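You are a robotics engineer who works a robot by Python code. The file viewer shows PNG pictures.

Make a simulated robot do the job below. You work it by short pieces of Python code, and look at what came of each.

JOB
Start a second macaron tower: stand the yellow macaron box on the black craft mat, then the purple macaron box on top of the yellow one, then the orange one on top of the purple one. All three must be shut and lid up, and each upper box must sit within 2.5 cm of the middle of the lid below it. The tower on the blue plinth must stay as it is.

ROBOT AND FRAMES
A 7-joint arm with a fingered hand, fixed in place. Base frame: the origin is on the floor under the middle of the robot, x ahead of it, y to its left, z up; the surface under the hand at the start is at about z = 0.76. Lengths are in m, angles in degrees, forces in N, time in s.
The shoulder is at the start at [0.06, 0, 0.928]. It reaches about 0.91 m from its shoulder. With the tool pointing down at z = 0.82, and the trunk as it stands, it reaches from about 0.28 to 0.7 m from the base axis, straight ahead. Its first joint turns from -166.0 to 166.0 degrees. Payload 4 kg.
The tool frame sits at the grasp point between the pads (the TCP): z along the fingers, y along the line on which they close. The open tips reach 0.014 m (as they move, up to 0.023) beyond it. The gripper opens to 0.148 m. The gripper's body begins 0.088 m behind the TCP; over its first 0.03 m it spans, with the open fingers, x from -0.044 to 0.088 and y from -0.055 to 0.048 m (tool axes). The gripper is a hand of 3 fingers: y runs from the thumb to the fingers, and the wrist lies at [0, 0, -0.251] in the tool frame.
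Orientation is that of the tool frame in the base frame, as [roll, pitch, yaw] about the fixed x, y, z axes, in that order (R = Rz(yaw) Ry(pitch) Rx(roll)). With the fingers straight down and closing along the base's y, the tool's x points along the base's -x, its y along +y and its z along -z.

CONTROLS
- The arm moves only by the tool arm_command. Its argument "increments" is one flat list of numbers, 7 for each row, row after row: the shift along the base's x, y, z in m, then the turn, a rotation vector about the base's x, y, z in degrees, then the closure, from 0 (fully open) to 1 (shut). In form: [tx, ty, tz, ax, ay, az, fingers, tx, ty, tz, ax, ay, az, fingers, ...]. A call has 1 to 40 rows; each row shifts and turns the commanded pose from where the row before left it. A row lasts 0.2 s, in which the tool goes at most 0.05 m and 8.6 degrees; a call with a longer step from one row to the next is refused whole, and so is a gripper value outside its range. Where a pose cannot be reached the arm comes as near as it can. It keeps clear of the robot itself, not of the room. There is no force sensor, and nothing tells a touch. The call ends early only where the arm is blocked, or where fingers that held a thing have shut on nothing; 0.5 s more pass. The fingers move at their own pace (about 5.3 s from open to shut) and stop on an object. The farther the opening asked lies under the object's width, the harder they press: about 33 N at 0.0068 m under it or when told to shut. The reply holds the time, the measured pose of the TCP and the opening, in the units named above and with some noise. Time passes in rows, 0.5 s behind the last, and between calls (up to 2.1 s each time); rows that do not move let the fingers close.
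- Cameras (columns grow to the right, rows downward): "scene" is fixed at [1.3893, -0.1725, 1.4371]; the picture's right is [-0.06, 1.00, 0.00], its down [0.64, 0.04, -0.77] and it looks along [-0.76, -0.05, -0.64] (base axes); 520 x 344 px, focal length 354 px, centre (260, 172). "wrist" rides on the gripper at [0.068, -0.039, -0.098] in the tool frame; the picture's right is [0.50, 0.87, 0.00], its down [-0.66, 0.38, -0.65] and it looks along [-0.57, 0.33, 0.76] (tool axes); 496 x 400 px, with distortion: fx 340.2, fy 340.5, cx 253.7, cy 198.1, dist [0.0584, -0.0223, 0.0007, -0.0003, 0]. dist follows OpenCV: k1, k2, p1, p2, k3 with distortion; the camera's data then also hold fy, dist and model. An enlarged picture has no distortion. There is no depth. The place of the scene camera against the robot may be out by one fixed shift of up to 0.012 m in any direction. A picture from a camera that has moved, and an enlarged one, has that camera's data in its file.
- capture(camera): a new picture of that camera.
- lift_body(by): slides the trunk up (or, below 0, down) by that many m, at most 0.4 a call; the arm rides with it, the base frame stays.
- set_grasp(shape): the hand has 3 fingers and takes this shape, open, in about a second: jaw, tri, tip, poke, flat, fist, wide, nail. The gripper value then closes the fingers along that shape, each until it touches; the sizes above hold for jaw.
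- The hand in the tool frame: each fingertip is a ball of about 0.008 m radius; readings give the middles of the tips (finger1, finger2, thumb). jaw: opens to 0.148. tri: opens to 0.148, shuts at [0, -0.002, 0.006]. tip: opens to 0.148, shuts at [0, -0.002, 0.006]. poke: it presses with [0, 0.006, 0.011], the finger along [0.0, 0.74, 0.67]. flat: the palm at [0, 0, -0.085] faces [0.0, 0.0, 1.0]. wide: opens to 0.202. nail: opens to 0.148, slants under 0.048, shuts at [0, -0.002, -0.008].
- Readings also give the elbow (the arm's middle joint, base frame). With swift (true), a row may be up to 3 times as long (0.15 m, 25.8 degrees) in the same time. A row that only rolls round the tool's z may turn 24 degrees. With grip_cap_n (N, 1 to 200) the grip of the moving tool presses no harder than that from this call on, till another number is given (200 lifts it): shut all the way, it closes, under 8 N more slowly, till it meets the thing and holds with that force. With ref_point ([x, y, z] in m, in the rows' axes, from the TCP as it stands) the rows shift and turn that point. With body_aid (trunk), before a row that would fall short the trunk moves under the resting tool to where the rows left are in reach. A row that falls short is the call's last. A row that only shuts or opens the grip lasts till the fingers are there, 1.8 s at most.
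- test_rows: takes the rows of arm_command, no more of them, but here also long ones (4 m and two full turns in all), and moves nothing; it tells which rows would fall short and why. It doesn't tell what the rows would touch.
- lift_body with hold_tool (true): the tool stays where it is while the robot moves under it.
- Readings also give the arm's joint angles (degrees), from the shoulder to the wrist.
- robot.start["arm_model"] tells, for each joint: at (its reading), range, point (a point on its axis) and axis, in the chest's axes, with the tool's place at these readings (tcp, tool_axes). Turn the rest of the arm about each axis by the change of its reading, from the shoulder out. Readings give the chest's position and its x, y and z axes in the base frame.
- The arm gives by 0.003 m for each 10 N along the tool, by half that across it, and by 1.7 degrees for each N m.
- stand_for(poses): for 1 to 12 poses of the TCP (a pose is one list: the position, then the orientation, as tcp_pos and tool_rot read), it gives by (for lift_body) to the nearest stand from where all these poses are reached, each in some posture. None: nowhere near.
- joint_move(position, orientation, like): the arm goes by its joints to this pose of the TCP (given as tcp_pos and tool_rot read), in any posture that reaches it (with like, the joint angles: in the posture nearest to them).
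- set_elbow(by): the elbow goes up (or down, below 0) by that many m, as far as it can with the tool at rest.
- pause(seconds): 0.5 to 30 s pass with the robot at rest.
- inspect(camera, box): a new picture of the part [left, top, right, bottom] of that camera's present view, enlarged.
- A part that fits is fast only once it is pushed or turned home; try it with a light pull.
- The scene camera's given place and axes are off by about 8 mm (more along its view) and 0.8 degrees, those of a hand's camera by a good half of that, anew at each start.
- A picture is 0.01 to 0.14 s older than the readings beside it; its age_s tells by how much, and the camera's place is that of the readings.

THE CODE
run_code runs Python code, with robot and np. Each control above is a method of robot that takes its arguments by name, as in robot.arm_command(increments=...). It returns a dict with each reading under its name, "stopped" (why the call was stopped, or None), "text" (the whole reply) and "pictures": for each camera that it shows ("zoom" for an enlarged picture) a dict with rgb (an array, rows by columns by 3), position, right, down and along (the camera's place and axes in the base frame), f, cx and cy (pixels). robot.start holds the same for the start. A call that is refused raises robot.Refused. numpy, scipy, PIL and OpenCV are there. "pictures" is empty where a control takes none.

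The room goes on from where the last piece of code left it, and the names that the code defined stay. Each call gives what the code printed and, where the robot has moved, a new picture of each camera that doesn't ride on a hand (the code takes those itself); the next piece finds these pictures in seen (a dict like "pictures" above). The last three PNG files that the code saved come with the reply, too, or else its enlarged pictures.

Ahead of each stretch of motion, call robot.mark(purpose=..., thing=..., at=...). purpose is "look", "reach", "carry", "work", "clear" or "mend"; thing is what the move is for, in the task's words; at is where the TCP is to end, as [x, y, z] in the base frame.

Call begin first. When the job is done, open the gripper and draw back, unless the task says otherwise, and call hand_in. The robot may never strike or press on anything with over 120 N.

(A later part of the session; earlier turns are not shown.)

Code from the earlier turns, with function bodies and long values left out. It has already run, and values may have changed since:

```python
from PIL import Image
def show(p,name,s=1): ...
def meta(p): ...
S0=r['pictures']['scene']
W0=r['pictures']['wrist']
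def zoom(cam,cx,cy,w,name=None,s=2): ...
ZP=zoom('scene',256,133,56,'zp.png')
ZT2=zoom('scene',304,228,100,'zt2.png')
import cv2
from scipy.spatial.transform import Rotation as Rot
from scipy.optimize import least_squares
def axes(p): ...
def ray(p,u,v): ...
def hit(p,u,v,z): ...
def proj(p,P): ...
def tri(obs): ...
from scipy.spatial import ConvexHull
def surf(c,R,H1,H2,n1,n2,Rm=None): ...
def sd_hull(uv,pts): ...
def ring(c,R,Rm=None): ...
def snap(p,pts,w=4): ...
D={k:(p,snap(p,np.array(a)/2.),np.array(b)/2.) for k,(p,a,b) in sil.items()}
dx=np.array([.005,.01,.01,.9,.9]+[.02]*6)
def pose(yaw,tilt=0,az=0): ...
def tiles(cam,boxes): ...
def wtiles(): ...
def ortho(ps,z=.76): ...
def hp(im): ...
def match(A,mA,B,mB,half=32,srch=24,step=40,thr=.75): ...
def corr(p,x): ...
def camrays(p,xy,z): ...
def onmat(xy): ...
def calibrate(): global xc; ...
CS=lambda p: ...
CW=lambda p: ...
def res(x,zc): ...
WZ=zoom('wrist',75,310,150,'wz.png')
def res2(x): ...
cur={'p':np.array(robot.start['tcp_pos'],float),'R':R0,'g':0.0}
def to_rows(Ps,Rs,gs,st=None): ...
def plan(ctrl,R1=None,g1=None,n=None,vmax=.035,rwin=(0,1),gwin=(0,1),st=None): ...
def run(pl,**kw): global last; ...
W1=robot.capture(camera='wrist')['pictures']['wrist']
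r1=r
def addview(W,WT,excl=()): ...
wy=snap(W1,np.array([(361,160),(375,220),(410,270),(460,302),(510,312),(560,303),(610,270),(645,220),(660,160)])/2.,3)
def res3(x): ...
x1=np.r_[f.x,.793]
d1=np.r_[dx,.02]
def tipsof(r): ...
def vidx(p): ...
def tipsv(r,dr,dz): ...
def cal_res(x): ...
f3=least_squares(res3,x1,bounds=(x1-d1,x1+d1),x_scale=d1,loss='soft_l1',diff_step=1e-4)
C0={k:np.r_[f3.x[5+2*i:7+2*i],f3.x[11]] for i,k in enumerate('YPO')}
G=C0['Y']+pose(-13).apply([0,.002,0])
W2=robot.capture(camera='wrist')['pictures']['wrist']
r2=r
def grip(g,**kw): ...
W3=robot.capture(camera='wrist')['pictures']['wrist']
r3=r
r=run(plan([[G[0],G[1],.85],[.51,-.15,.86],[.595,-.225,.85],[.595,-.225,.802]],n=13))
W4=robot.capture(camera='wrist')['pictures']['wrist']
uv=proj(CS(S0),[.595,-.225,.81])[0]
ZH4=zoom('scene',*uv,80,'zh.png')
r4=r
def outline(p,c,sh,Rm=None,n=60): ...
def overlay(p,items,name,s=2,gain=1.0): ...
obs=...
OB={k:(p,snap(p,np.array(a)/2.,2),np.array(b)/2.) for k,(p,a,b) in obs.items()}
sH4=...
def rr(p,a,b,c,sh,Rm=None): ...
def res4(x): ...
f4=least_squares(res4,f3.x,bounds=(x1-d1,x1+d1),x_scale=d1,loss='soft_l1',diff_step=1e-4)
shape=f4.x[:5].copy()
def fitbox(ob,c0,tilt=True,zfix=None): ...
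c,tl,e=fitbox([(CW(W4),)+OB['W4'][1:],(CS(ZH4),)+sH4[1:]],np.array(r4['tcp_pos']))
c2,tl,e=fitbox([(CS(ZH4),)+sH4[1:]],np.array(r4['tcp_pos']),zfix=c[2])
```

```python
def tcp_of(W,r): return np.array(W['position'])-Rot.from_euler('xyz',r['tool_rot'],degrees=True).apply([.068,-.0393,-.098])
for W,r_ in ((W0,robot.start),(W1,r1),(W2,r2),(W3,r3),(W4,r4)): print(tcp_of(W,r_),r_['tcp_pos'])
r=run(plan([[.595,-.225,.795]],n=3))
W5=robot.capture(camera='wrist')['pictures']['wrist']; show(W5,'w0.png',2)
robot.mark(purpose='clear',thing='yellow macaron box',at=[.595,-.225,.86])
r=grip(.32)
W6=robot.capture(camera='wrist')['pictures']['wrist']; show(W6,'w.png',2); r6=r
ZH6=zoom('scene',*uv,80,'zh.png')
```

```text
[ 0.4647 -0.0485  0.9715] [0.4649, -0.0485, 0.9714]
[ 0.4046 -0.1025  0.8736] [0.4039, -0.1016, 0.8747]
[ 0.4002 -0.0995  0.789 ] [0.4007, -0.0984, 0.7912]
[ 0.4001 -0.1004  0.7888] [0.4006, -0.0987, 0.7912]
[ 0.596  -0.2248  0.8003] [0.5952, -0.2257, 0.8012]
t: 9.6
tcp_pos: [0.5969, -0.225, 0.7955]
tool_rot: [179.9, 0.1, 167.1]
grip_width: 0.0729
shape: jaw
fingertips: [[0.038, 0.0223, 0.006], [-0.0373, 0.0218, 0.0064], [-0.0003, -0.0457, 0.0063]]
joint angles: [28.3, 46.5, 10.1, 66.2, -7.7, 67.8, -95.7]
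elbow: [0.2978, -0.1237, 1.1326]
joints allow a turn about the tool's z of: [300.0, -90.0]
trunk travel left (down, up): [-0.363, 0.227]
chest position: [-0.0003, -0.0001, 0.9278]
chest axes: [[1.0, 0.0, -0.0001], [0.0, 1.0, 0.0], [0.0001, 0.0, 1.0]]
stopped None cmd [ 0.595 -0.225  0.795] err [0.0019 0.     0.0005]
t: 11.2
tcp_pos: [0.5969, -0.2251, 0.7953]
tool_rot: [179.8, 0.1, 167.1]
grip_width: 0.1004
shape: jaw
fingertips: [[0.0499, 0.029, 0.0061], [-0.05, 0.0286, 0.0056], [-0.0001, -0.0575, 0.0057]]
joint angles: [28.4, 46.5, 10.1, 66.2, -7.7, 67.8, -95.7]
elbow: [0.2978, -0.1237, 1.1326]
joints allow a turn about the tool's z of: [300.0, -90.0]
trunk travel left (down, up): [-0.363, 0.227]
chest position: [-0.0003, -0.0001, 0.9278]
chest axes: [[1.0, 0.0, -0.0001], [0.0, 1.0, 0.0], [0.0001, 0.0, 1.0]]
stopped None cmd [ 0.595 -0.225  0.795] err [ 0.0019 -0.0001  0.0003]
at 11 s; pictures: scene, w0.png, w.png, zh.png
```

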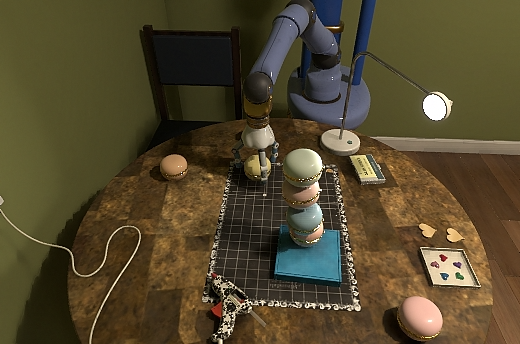

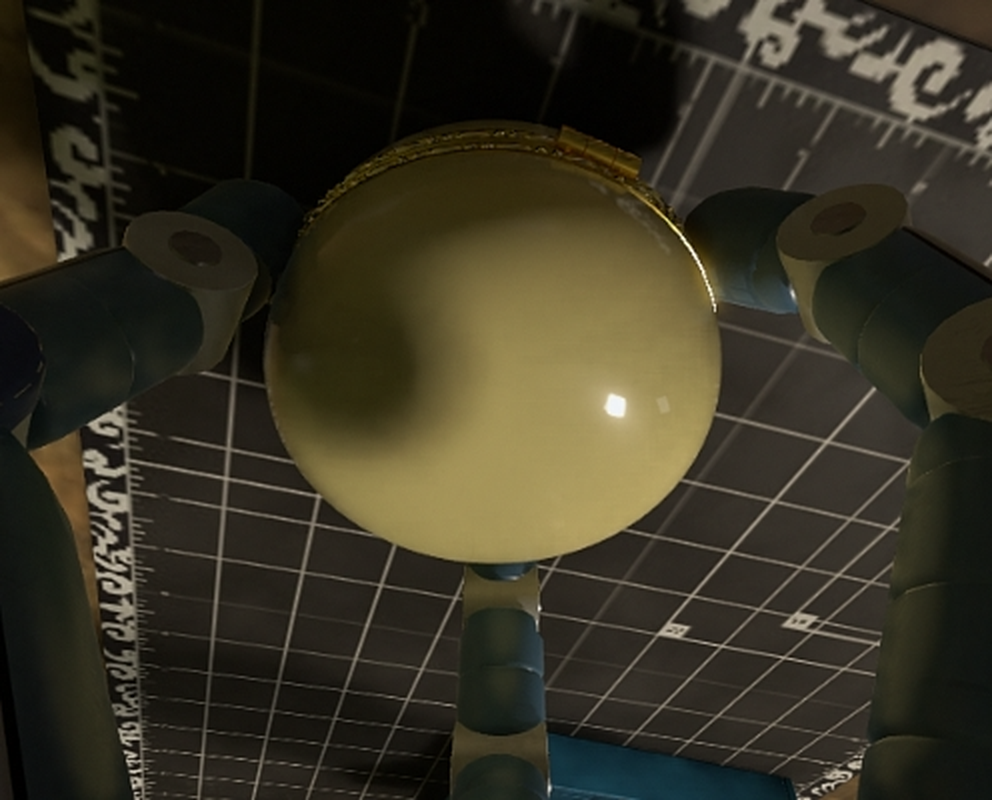

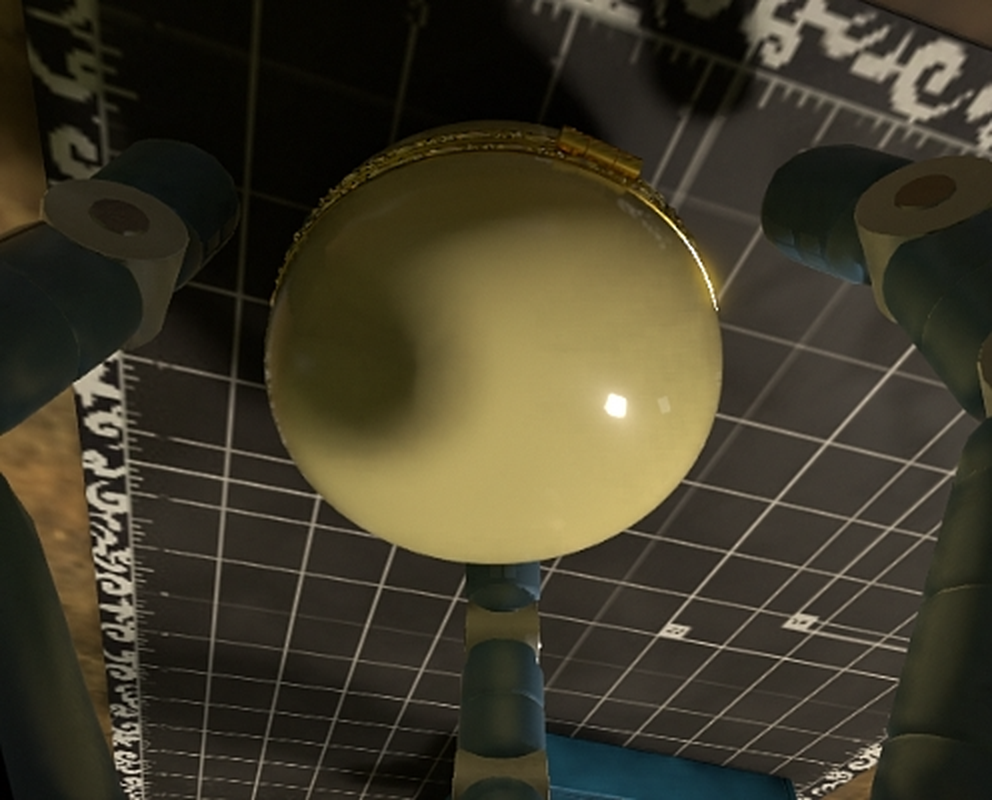

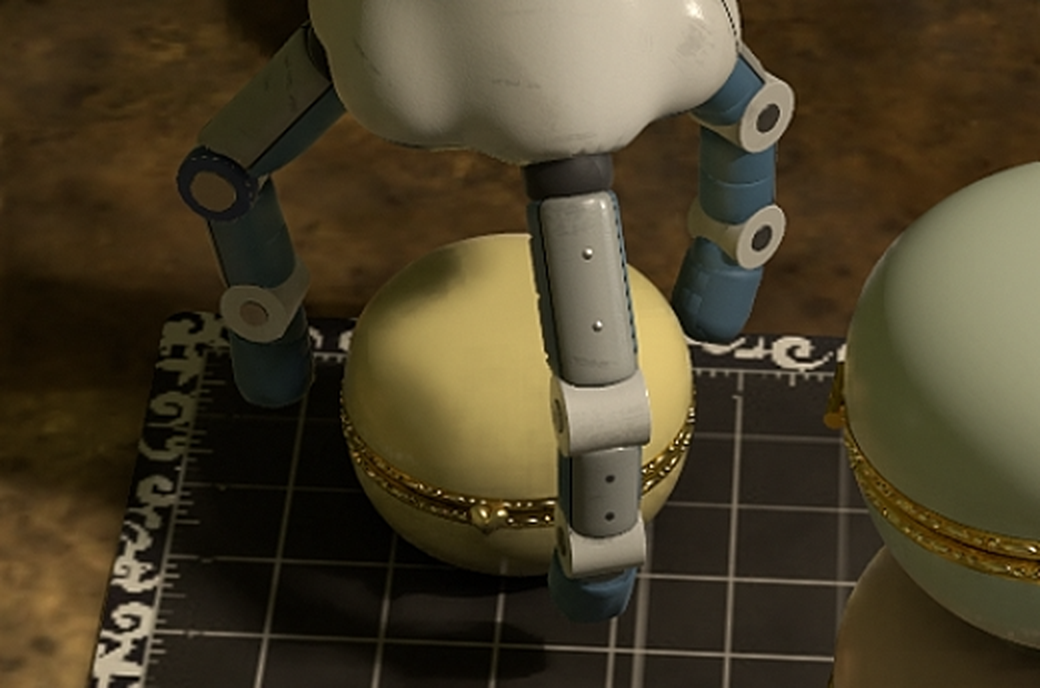

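```python
robot.mark(purpose='reach',thing='purple macaron box',at=[.4058,-.241,.789])
r=run(plan([[.595,-.225,.83],[.595,-.225,.88],[.4058,-.241,.89],[.4058,-.241,.848]],pose(-6.5),.31,n=12,rwin=(.3,.9)))
W7=robot.capture(camera='wrist')['pictures']['wrist']; show(W7,'w.png',2); r7=r
ZY2=zoom('scene',uv[0],uv[1]-3,80,'zh.png')
```

```text
t: 14.0
tcp_pos: [0.4058, -0.2402, 0.8478]
tool_rot: [179.9, 0.2, 173.6]
grip_width: 0.101
shape: jaw
fingertips: [[0.0509, 0.029, 0.0064], [-0.05, 0.0286, 0.0056], [0.0011, -0.0587, 0.0063]]
joint angles: [43.8, 16.4, 10.4, 106.3, -3.4, 57.5, -115.6]
elbow: [0.1554, -0.0846, 1.2435]
joints allow a turn about the tool's z of: [340.0, -60.0]
trunk travel left (down, up): [-0.363, 0.227]
chest position: [-0.0003, -0.0001, 0.9278]
chest axes: [[1.0, 0.0, -0.0001], [0.0, 1.0, 0.0], [0.0001, 0.0, 1.0]]
stopped None cmd [ 0.4058 -0.241   0.848 ] err [ 0.      0.0008 -0.0002]
at 14 s; pictures: scene, w.png, zh.png
```

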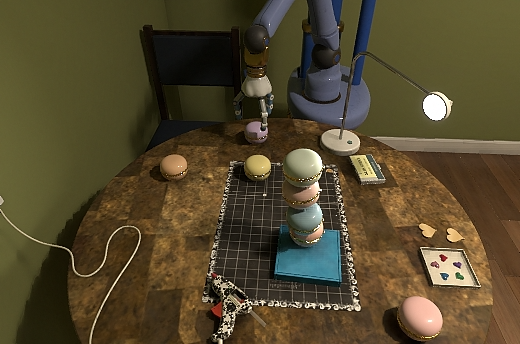

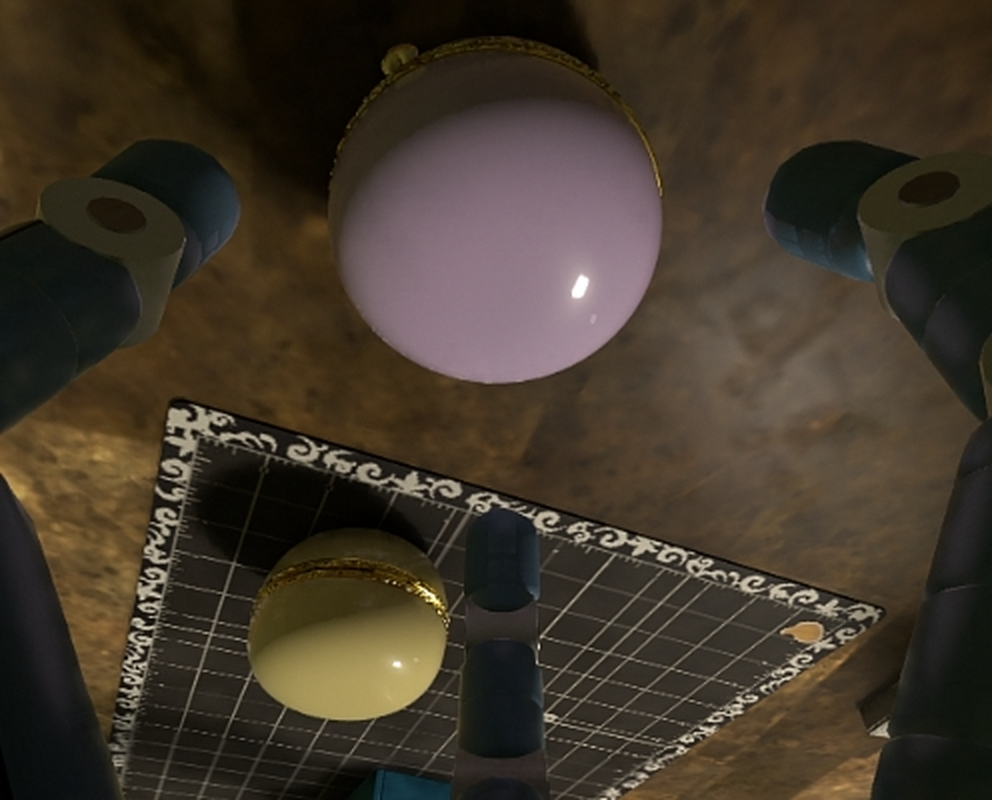

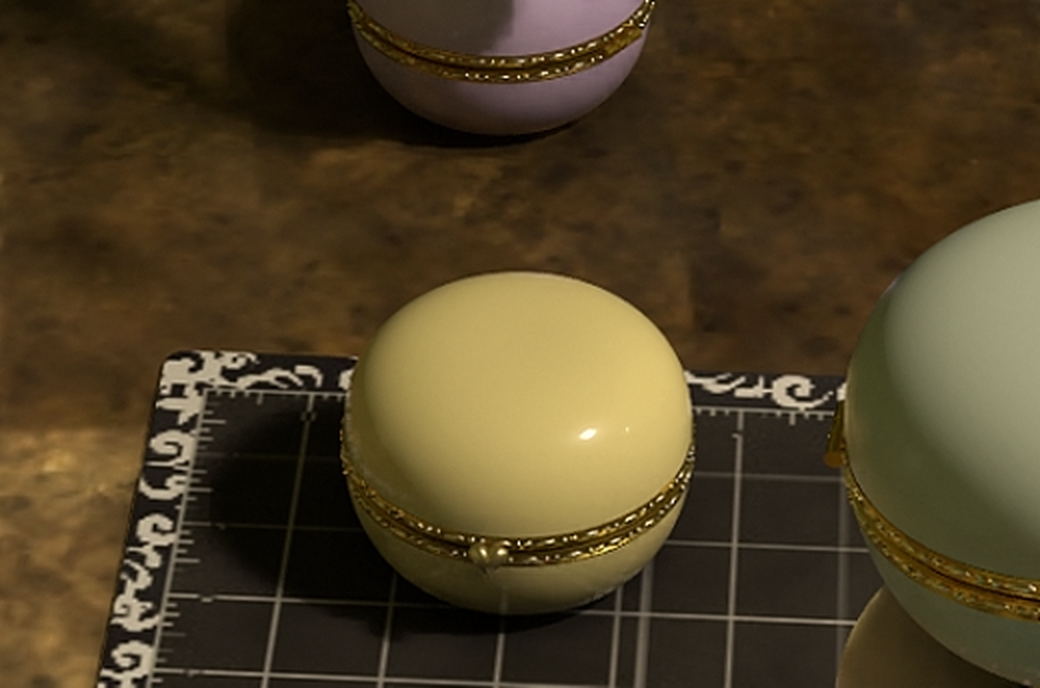

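```python
WC=zoom('wrist',203,36,80); overlay(WC,[],'wc.png',2,1.8)
WYz=zoom('wrist',174,312,130); overlay(WYz,[],'wy.png',2,1.5)
wp=snap(W7,np.array([(329,205),(340,275),(375,330),(430,370),(495,383),(560,370),(615,330),(650,275),(662,215)])/2.,2)
wpb=np.array([(450,48),(500,42),(550,52),(590,73)])/2.
print(fitbox([(CW(W7),wp,wpb)],C0['P'],False))
print(fitbox([(CW(W7),wp,wpb),(CS(ZP),)+D['P'][1:]],C0['P'],False), tcp_of(W7,r7))
```

```text
(array([ 0.4049, -0.2434,  0.79  ]), array([ 0.0008, -0.0015]), np.float64(0.36866233869719295))
(array([ 0.4048, -0.2432,  0.7901]), array([-0.0066, -0.003 ]), np.float64(0.5106963793123235)) [ 0.4053 -0.2411  0.8465]
at 14 s; pictures: wc.png, wy.png
```

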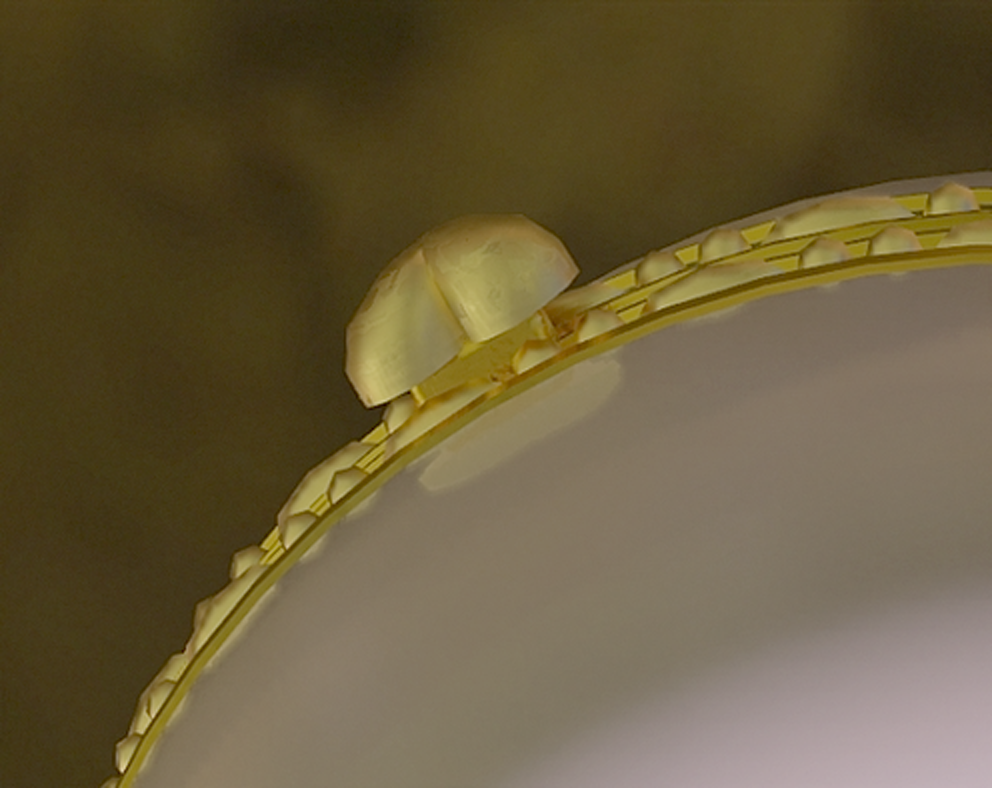

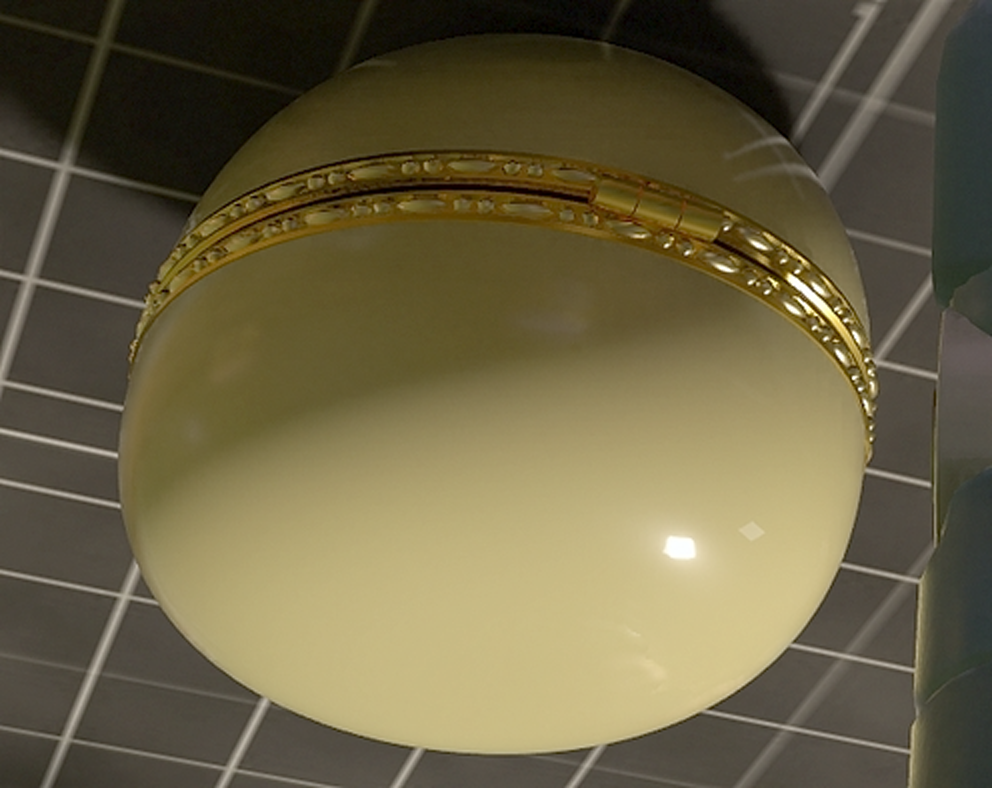

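```python
oY=[(CW(WYz),snap(WYz,np.array([(118,460),(140,580),(210,665),(320,725),(420,748),(500,755),(600,745),(710,708),(800,640),(850,550),(830,225),(760,130),(660,62),(520,34),(400,50),(300,105),(220,175)])/2.,3),np.array([(200,246),(280,210),(360,193),(440,188),(520,190),(580,197),(760,260),(820,310)])/2.),
(CS(ZY2),snap(ZY2,np.array([(345,400),(370,338),(430,292),(520,271),(600,285),(660,330),(690,400),(665,540),(610,593),(510,614),(420,591),(368,535)])/2.,3),np.array([(375,503),(420,535),(460,549),(530,553),(590,541),(640,517),(675,487)])/2.)]
print(fitbox(oY,np.array([.595,-.226,.792]),False))
def res5(x):
    o=[]
    for p,a,b in oY: o+=rr(p,a,b,x[5:8],x[:5])
    return np.array(o)
x5=np.r_[shape,.595,-.226,.792]; d5=np.r_[dx[:5],.02,.02,.02]
f5=least_squares(res5,x5,bounds=(x5-d5,x5+d5),x_scale=d5,loss='soft_l1',diff_step=1e-4); print(f5.x,np.abs(f5.fun).mean())
G=np.array([.4050,-.2416,.7888])
r=run(plan([G],None,.33,n=5))
r=grip(1.0,grip_cap_n=12); r8=r
W8=robot.capture(camera='wrist')['pictures']['wrist']; show(W8,'w.png',2)
ZH8=zoom('scene',256,125,80,'zh.png')
```

```text
(array([ 0.5928, -0.2264,  0.7921]), array([0.0045, 0.0114]), np.float64(1.0893250534550878))
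[ 0.0391  0.0304  0.0364  2.8396  2.2755  0.5929 -0.2264  0.792 ] 1.0613844565206276
t: 15.4
tcp_pos: [0.4058, -0.2419, 0.7868]
tool_rot: [180.0, 0.2, 173.7]
grip_width: 0.101
shape: jaw
fingertips: [[0.0502, 0.0287, 0.0055], [-0.05, 0.0286, 0.0056], [-0.0003, -0.0585, 0.0056]]
joint angles: [43.2, 21.7, 9.8, 110.6, -4.8, 48.0, -114.6]
elbow: [0.1813, -0.1035, 1.2289]
joints allow a turn about the tool's z of: [340.0, -110.0]
trunk travel left (down, up): [-0.363, 0.227]
chest position: [-0.0004, -0.0001, 0.9278]
chest axes: [[1.0, 0.0, 0.0], [0.0, 1.0, 0.0], [0.0, 0.0, 1.0]]
stopped None cmd [ 0.405  -0.2416  0.7888] err [ 0.0008 -0.0003 -0.002 ]
t: 17.3
tcp_pos: [0.4057, -0.2419, 0.7867]
tool_rot: [180.0, 0.2, 173.7]
grip_width: 0.0725
shape: jaw
fingertips: [[0.0363, 0.0224, 0.0056], [-0.0376, 0.0227, 0.0056], [-0.001, -0.0448, 0.0062]]
joint angles: [43.2, 21.6, 9.8, 110.7, -4.8, 47.9, -114.6]
elbow: [0.1813, -0.1035, 1.2289]
joints allow a turn about the tool's z of: [340.0, -110.0]
trunk travel left (down, up): [-0.363, 0.227]
chest position: [-0.0003, -0.0001, 0.9277]
chest axes: [[1.0, 0.0, -0.0001], [0.0, 1.0, 0.0], [0.0001, 0.0, 1.0]]
stopped None cmd [ 0.405  -0.2416  0.7888] err [ 0.0007 -0.0003 -0.0021]
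at 17 s; pictures: scene, w.png, zh.png
```

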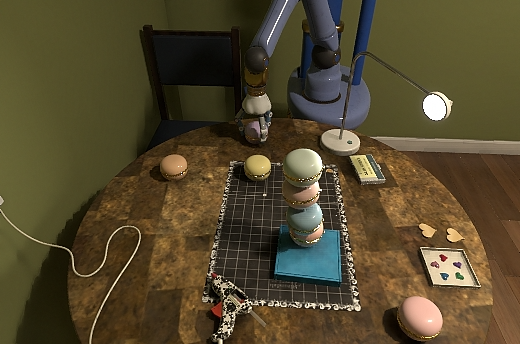

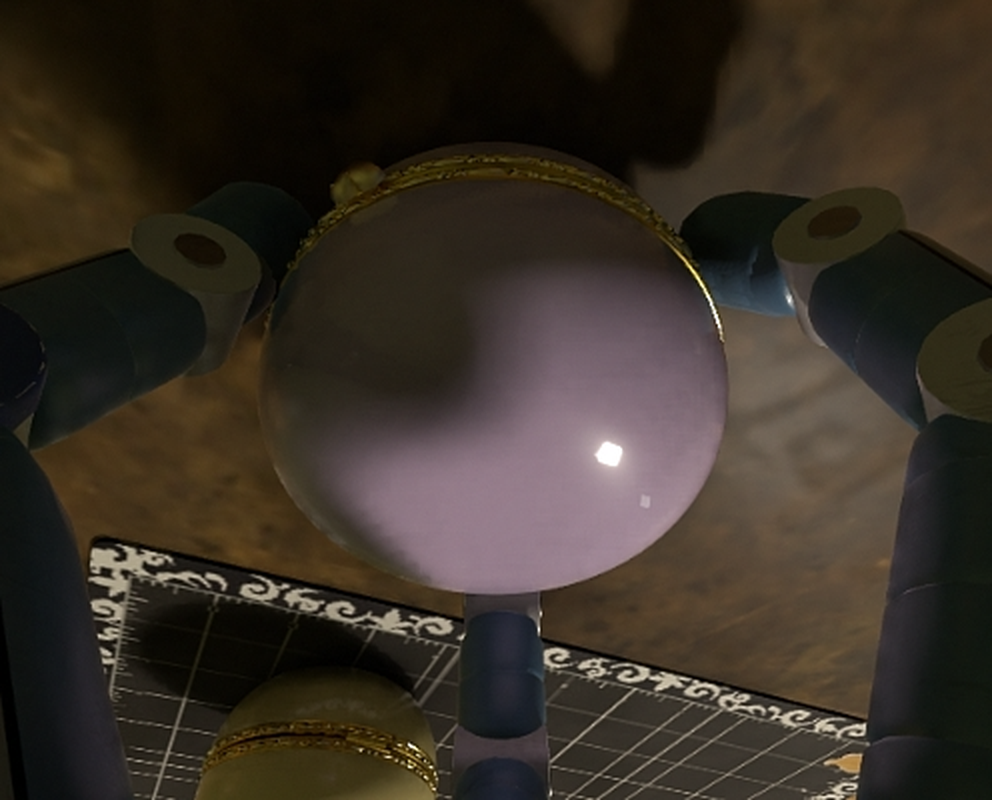

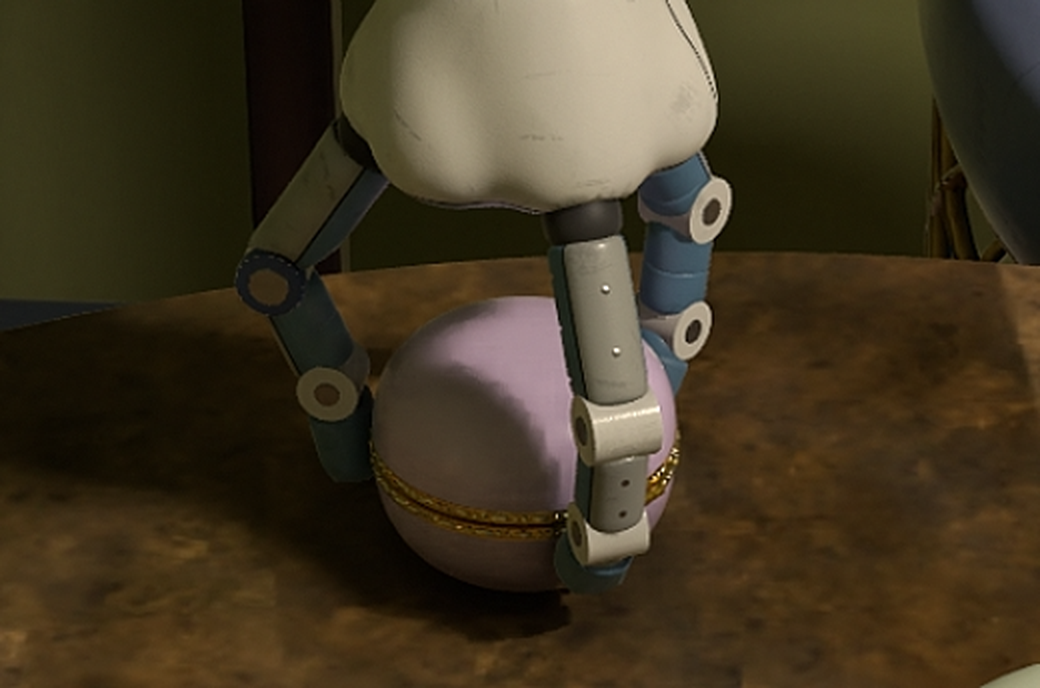

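```python
robot.mark(purpose='carry',thing='purple macaron box',at=[.595,-.225,.851])
r=run(plan([[G[0],G[1],.86],[.50,-.233,.905],[.595,-.225,.90],[.595,-.225,.864]],n=13)); r9=r
W9=robot.capture(camera='wrist')['pictures']['wrist']; show(W9,'w.png',2)
uv=proj(CS(S0),[.595,-.225,.83])[0]; ZH9=zoom('scene',*uv,84,'zh.png')
```

```text
t: 20.2
tcp_pos: [0.5957, -0.2267, 0.8637]
tool_rot: [180.0, 0.2, 173.7]
grip_width: 0.0724
shape: jaw
fingertips: [[0.0371, 0.0212, 0.0059], [-0.0376, 0.0227, 0.0056], [-0.001, -0.0448, 0.0062]]
joint angles: [28.7, 43.6, 11.5, 59.4, -8.1, 77.7, -102.2]
elbow: [0.2893, -0.1155, 1.1477]
joints allow a turn about the tool's z of: [300.0, -80.0]
trunk travel left (down, up): [-0.363, 0.227]
chest position: [-0.0002, -0.0001, 0.9278]
chest axes: [[1.0, 0.0, -0.0002], [0.0, 1.0, 0.0], [0.0002, 0.0, 1.0]]
stopped None cmd [ 0.595 -0.225  0.864] err [ 0.0007 -0.0017 -0.0003]
at 20 s; pictures: scene, w.png, zh.png
```

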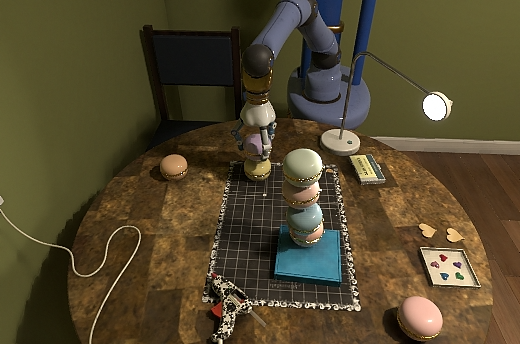

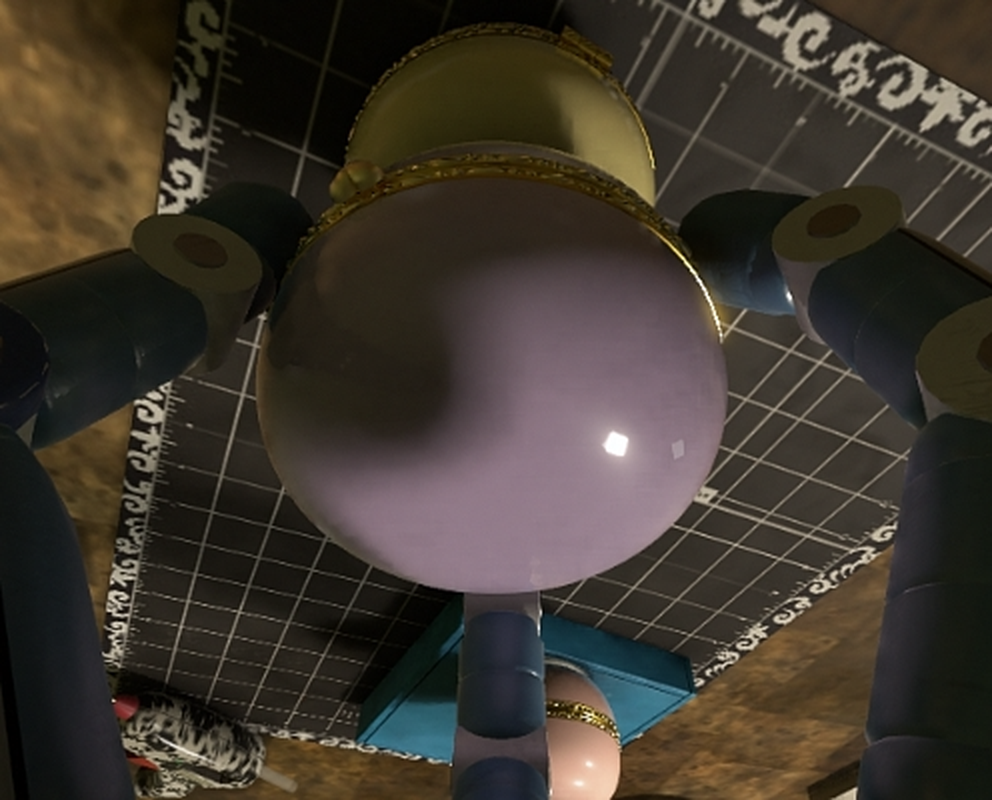

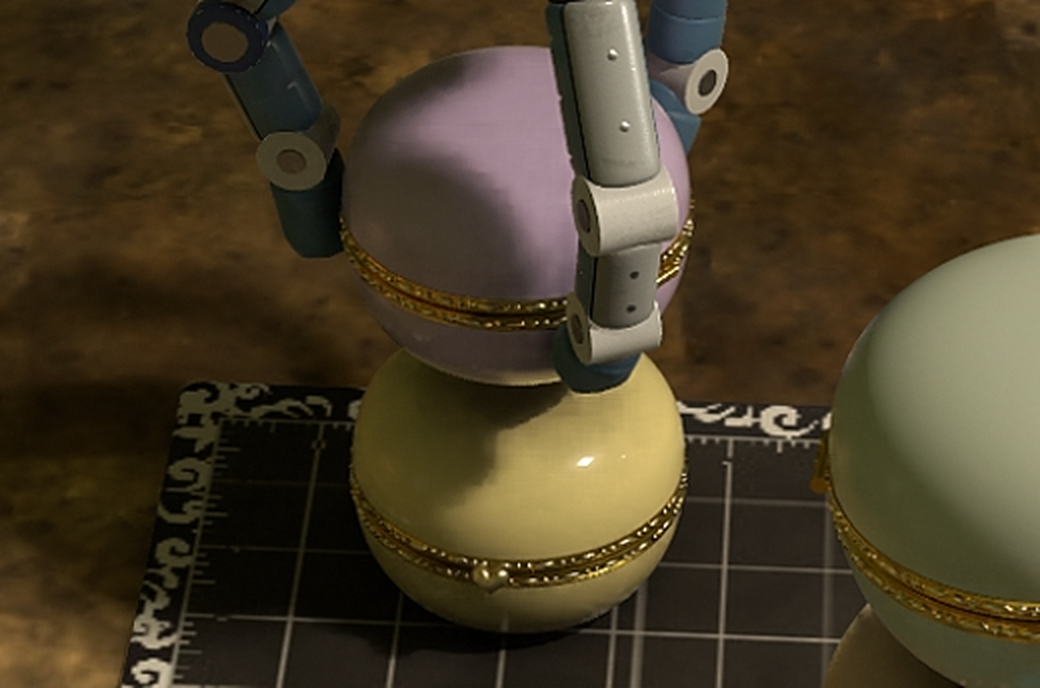

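```python
oP9=[(CW(W9),snap(W9,np.array([(257,390),(272,470),(320,533),(400,577),(440,588),(570,581),(640,545),(698,483),(727,395)])/2.,2),np.array([(420,173),(460,167),(500,166),(550,173),(600,190),(640,214)])/2.),
(CS(ZH9),snap(ZH9,np.array([(348,150),(380,98),(440,59),(515,45),(380,325),(440,370),(510,386),(690,185)])/2.,2),np.array([(370,273),(410,298),(460,312),(510,316),(555,312),(672,258)])/2.)]
cP,tl,e=fitbox(oP9,np.array([.594,-.227,.865])); print(cP,tl,e,tcp_of(W9,r9))
print('wrist only P',fitbox(oP9[:1],cP,False))
oY9=[(CW(W9),np.array([(348,145),(362,104),(395,63),(440,34),(495,23),(540,28),(630,92),(648,130),(656,185)])/2.,[])]
print('wrist only Y',fitbox(oY9,np.array([.594,-.227,.792]),False,zfix=.792))
print('both Y',fitbox(oY9+oY[1:],np.array([.594,-.227,.792]),False))
# old tower spacing, for the height of one box
oS=[(CW(WZ),np.array([(684,270),(660,380),(600,445),(520,482),(330,125),(640,165)])/2.,np.array([(290,190),(360,169),(440,170),(520,192),(600,236),(650,285)])/2.),(CS(ZT2),np.array([(400,468),(460,516),(545,537),(620,520),(680,472),(721,340)])/2.,np.array([(395,420),(450,467),(520,489),(590,487),(660,458),(700,415)])/2.)]
oB=[(CW(WZ),np.array([(500,565),(488,510),(470,700),(420,765)])/2.,np.array([(335,572),(390,594),(440,628),(470,662)])/2.),(CS(ZT2),np.array([(420,388),(470,413),(530,422),(600,403),(660,358),(710,200),(690,135),(340,180),(360,125)])/2.,np.array([(360,303),(420,356),(490,380),(560,379),(630,353),(680,308)])/2.)]
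cS=fitbox(oS,np.array([.87,-.10,.825]));cB=fitbox(oB,np.array([.89,-.11,.88])); print(cS,cB,sep='\n')
```

```text
[ 0.5948 -0.2268  0.8664] [-1.6002 -0.2024] 1.1776958291263138 [ 0.5952 -0.2254  0.8627]
wrist only P (array([ 0.5956, -0.227 ,  0.8655]), array([0.0014, 0.0009]), np.float64(0.3370859988483058))
wrist only Y (array([ 0.5945, -0.2268,  0.792 ]), array([ 0.0001, -0.0002]), np.float64(0.5154097947570762))
both Y (array([ 0.5941, -0.2261,  0.7932]), array([ 0.003 , -0.0026]), np.float64(0.939801455816293))
(array([ 0.841 , -0.0966,  0.8164]), array([ 1.5361, -0.835 ]), np.float64(1.1421742231914451))
(array([ 0.86  , -0.1057,  0.8762]), array([3.9831, 4.8335]), np.float64(1.3430002396629366))
at 20 s; pictures: none, as the robot has not moved
```

```python
r=run(plan([[.594,-.2247,.8497]],n=4)); r10=r
W10=robot.capture(camera='wrist')['pictures']['wrist']; show(W10,'w.png',2)
ZH10=zoom('scene',*uv,84,'zh.png')
def shift(a,b,box,srch=45):
    l,t,rr_,bt=box; A=a['rgb'].astype(np.float32); B=b['rgb'].astype(np.float32)
    t0,l0=max(t-srch,0),max(l-srch,0)
    c=cv2.matchTemplate(B[t0:bt+srch,l0:rr_+srch],A[t:bt,l:rr_],cv2.TM_CCOEFF_NORMED); k,m=np.unravel_index(c.argmax(),c.shape)
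    dk=.5*(c[k-1,m]-c[k+1,m])/(c[k-1,m]-2*c[k,m]+c[k+1,m]); dl=.5*(c[k,m-1]-c[k,m+1])/(c[k,m-1]-2*c[k,m]+c[k,m+1])
    return np.array([m+dl+l0-l,k+dk+t0-t,c.max()])
print('purple in hand',shift(W9,W10,(160,76,195,105),8),'scene purple',shift(ZH9,ZH10,(185,120,270,172)),'scene yellow',shift(ZH9,ZH10,(200,270,320,300),8),'knuckle',shift(ZH9,ZH10,(285,85,335,130)))
```

```text
t: 21.3
tcp_pos: [0.5941, -0.2257, 0.8497]
tool_rot: [-179.9, 0.3, 173.7]
grip_width: 0.0722
shape: jaw
fingertips: [[0.0371, 0.0212, 0.0059], [-0.0376, 0.0227, 0.0056], [-0.001, -0.0448, 0.0062]]
joint angles: [28.9, 43.7, 11.5, 61.6, -8.2, 75.3, -102.1]
elbow: [0.2893, -0.1155, 1.1477]
joints allow a turn about the tool's z of: [300.0, -80.0]
trunk travel left (down, up): [-0.363, 0.227]
chest position: [-0.0004, -0.0001, 0.9278]
chest axes: [[1.0, 0.0, 0.0], [0.0, 1.0, 0.0], [0.0, 0.0, 1.0]]
stopped None cmd [ 0.594  -0.2247  0.8497] err [ 0.0001 -0.001   0.    ]
purple in hand [-0.0539  0.1561  0.789 ] scene purple [ 0.4236 24.1206  0.8229] scene yellow [-0.0046  0.0005  0.987 ] knuckle [ 0.0448 25.9976  0.9731]
at 21 s; pictures: scene, w.png, zh.png
```

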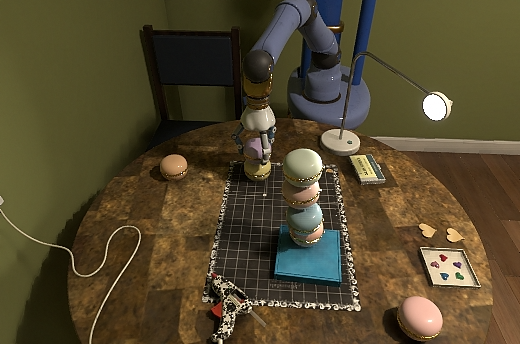

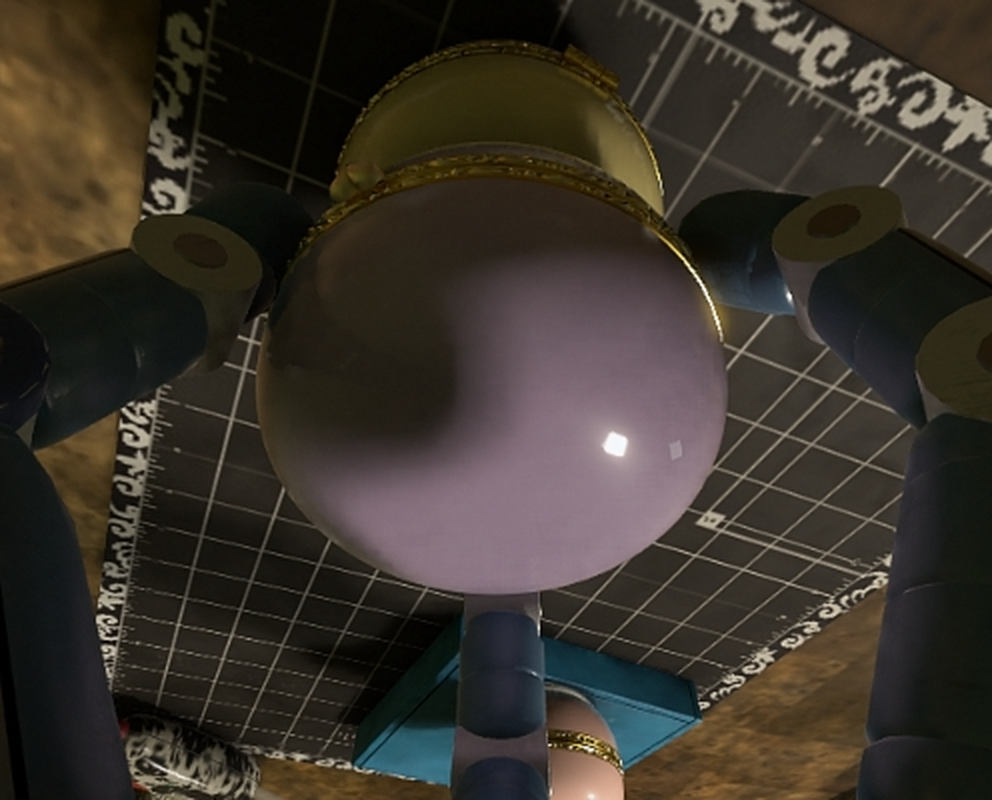

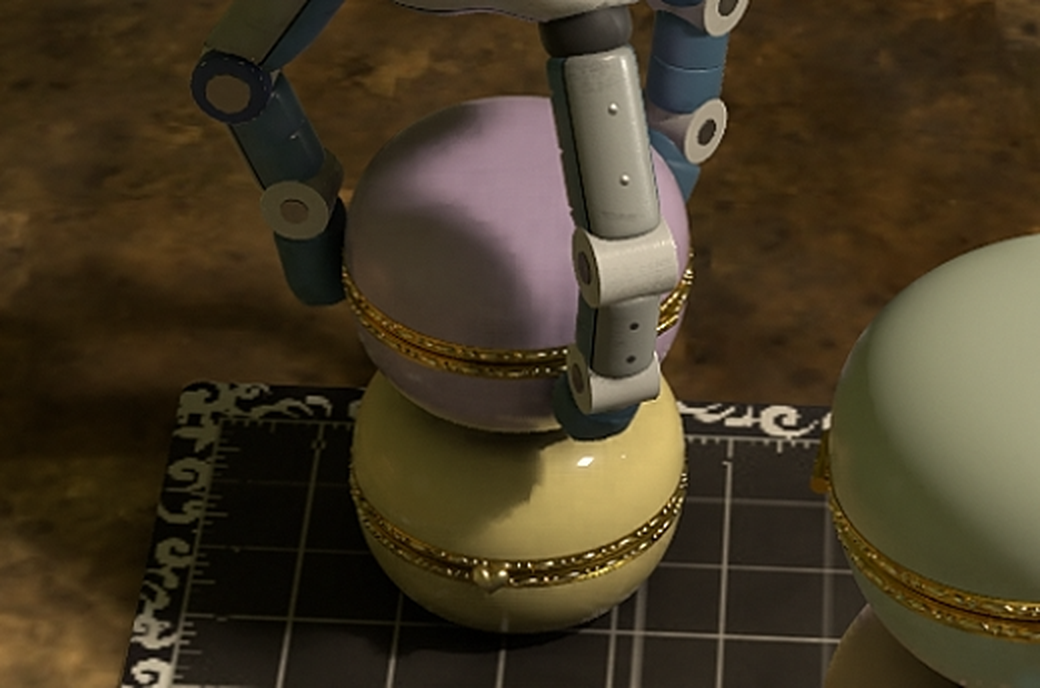

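```python
r=run(plan([[.594,-.2247,.8482]],n=1)); r11=r
W11=robot.capture(camera='wrist')['pictures']['wrist']
ZH11=zoom('scene',*uv,84,'zh.png')
print('purple in hand',shift(W10,W11,(160,76,195,105),8),'scene purple',shift(ZH10,ZH11,(185,150,270,195),10),'scene yellow',shift(ZH10,ZH11,(200,270,320,300),8),'knuckle',shift(ZH10,ZH11,(285,110,335,155),10),'palm',shift(ZH10,ZH11,(272,10,320,50),8))
```

```text
t: 21.7
tcp_pos: [0.5941, -0.2257, 0.8496]
tool_rot: [-179.9, 0.3, 173.7]
grip_width: 0.0722
shape: jaw
fingertips: [[0.0371, 0.0212, 0.0059], [-0.0376, 0.0227, 0.0056], [-0.001, -0.0448, 0.0062]]
joint angles: [28.9, 43.7, 11.5, 61.6, -8.2, 75.2, -102.1]
elbow: [0.2893, -0.1155, 1.1477]
joints allow a turn about the tool's z of: [300.0, -80.0]
trunk travel left (down, up): [-0.363, 0.227]
chest position: [-0.0004, -0.0, 0.9278]
chest axes: [[1.0, 0.0, 0.0001], [0.0, 1.0, -0.0001], [-0.0001, 0.0001, 1.0]]
stopped None cmd [ 0.594  -0.2247  0.8482] err [ 0.0001 -0.001   0.0014]
purple in hand [-0.059   0.0329  0.963 ] scene purple [ 0.2447 -0.3947  0.8344] scene yellow [ 0.0017 -0.0077  0.9956] knuckle [-0.0562 -0.2406  0.9909] palm [-0.1102 -0.212   0.9965]
at 22 s; pictures: scene, zh.png
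```

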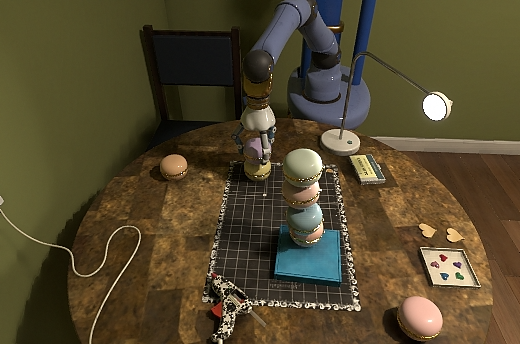

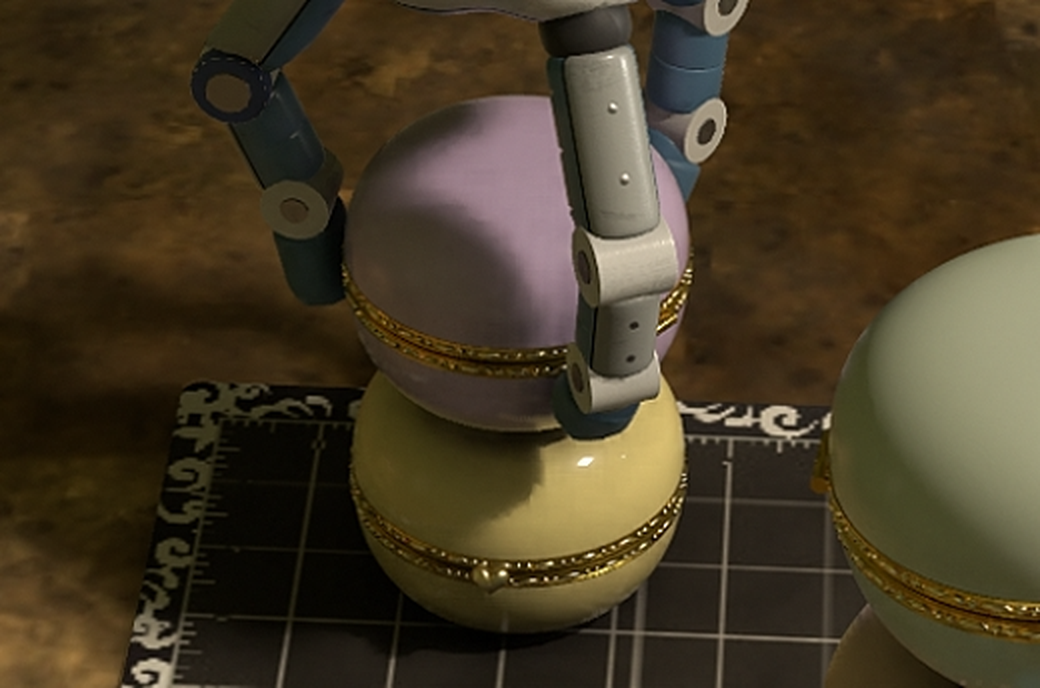

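```python
robot.mark(purpose='clear',thing='purple macaron box',at=[.594,-.2247,.92])
r=grip(.30); r12=r
W12=robot.capture(camera='wrist')['pictures']['wrist']; show(W12,'w.png',2)
ZH12=zoom('scene',*uv,84,'zh.png')
print('scene purple',shift(ZH11,ZH12,(185,150,270,195),10))
cO=np.array([.6045,-.4693,.790]); az=np.degrees(np.arctan2(cO[1],cO[0]-.06)); print(az)
for t in (8,10,12,13,14,15,16,17):
    Q=pose(0,t,az); zt_=Q.apply([0,0,1]); GO=cO+Q.apply([0,.002,0])+[0,0,.003]
    Ps=[[.594,-.2247,.93],GO-zt_*.11,GO-zt_*.06,GO,GO-zt_*.05,[.594,-.2247,.96],[.594,-.2247,.91]]
    print(t,robot.test_rows(increments=to_rows(Ps,[cur['R']]+[Q]*6,[.3]*7))['text'])
```

```text
t: 23.3
tcp_pos: [0.5952, -0.226, 0.8474]
tool_rot: [180.0, 0.2, 173.7]
grip_width: 0.1012
shape: jaw
fingertips: [[0.0504, 0.0304, 0.0056], [-0.0519, 0.0302, 0.0055], [-0.0004, -0.0594, 0.0063]]
joint angles: [28.9, 43.8, 11.5, 61.7, -8.2, 75.0, -102.1]
elbow: [0.2915, -0.1206, 1.144]
joints allow a turn about the tool's z of: [300.0, -80.0]
trunk travel left (down, up): [-0.363, 0.227]
chest position: [-0.0003, -0.0001, 0.9278]
chest axes: [[1.0, 0.0, -0.0001], [0.0, 1.0, 0.0], [0.0001, 0.0, 1.0]]
stopped None cmd [ 0.594  -0.2247  0.8482] err [ 0.0012 -0.0013 -0.0008]
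scene purple [0.1967 0.0086 0.7604]
-40.75777632392619
8 would fall short: row 2, 3, 4, 5, 6 (row 2: the arm is stretched; short by 0.105 m and 4.0 degrees; another posture of the arm reaches the last pose; with body_aid the robot looks for a place from which the rows are in reach)
fingertips at the last pose, as now bent (base frame): [[0.545, -0.196, 0.896], [0.647, -0.196, 0.907], [0.595, -0.285, 0.909]]
10 would fall short: row 2, 3, 4, 5 (row 2: the arm is stretched; short by 0.082 m and 4.0 degrees; another posture of the arm reaches the last pose; with body_aid the robot looks for a place from which the rows are in reach)
fingertips at the last pose, as now bent (base frame): [[0.545, -0.197, 0.894], [0.647, -0.196, 0.907], [0.595, -0.285, 0.911]]
12 would fall short: row 2, 3, 4, 5 (row 2: the arm is stretched; short by 0.048 m and 3.0 degrees; another posture of the arm reaches the last pose; with body_aid the robot looks for a place from which the rows are in reach)
fingertips at the last pose, as now bent (base frame): [[0.545, -0.197, 0.892], [0.647, -0.196, 0.908], [0.595, -0.285, 0.912]]
13 would fall short: row 2, 3, 4, 5 (row 2: the arm is stretched; short by 0.03 m and 2.0 degrees; another posture of the arm reaches the last pose; with body_aid the robot looks for a place from which the rows are in reach)
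fingertips at the last pose, as now bent (base frame): [[0.546, -0.197, 0.891], [0.647, -0.196, 0.908], [0.595, -0.285, 0.913]]
14 every row is in reach
fingertips at the last pose, as now bent (base frame): [[0.546, -0.198, 0.89], [0.647, -0.196, 0.909], [0.595, -0.285, 0.913]]
15 every row is in reach
fingertips at the last pose, as now bent (base frame): [[0.546, -0.198, 0.889], [0.647, -0.196, 0.909], [0.595, -0.285, 0.914]]
16 every row is in reach
fingertips at the last pose, as now bent (base frame): [[0.546, -0.198, 0.888], [0.647, -0.196, 0.91], [0.595, -0.285, 0.915]]
17 every row is in reach
fingertips at the last pose, as now bent (base frame): [[0.547, -0.198, 0.887], [0.647, -0.196, 0.91], [0.595, -0.285, 0.915]]
at 23 s; pictures: scene, w.png, zh.png
```

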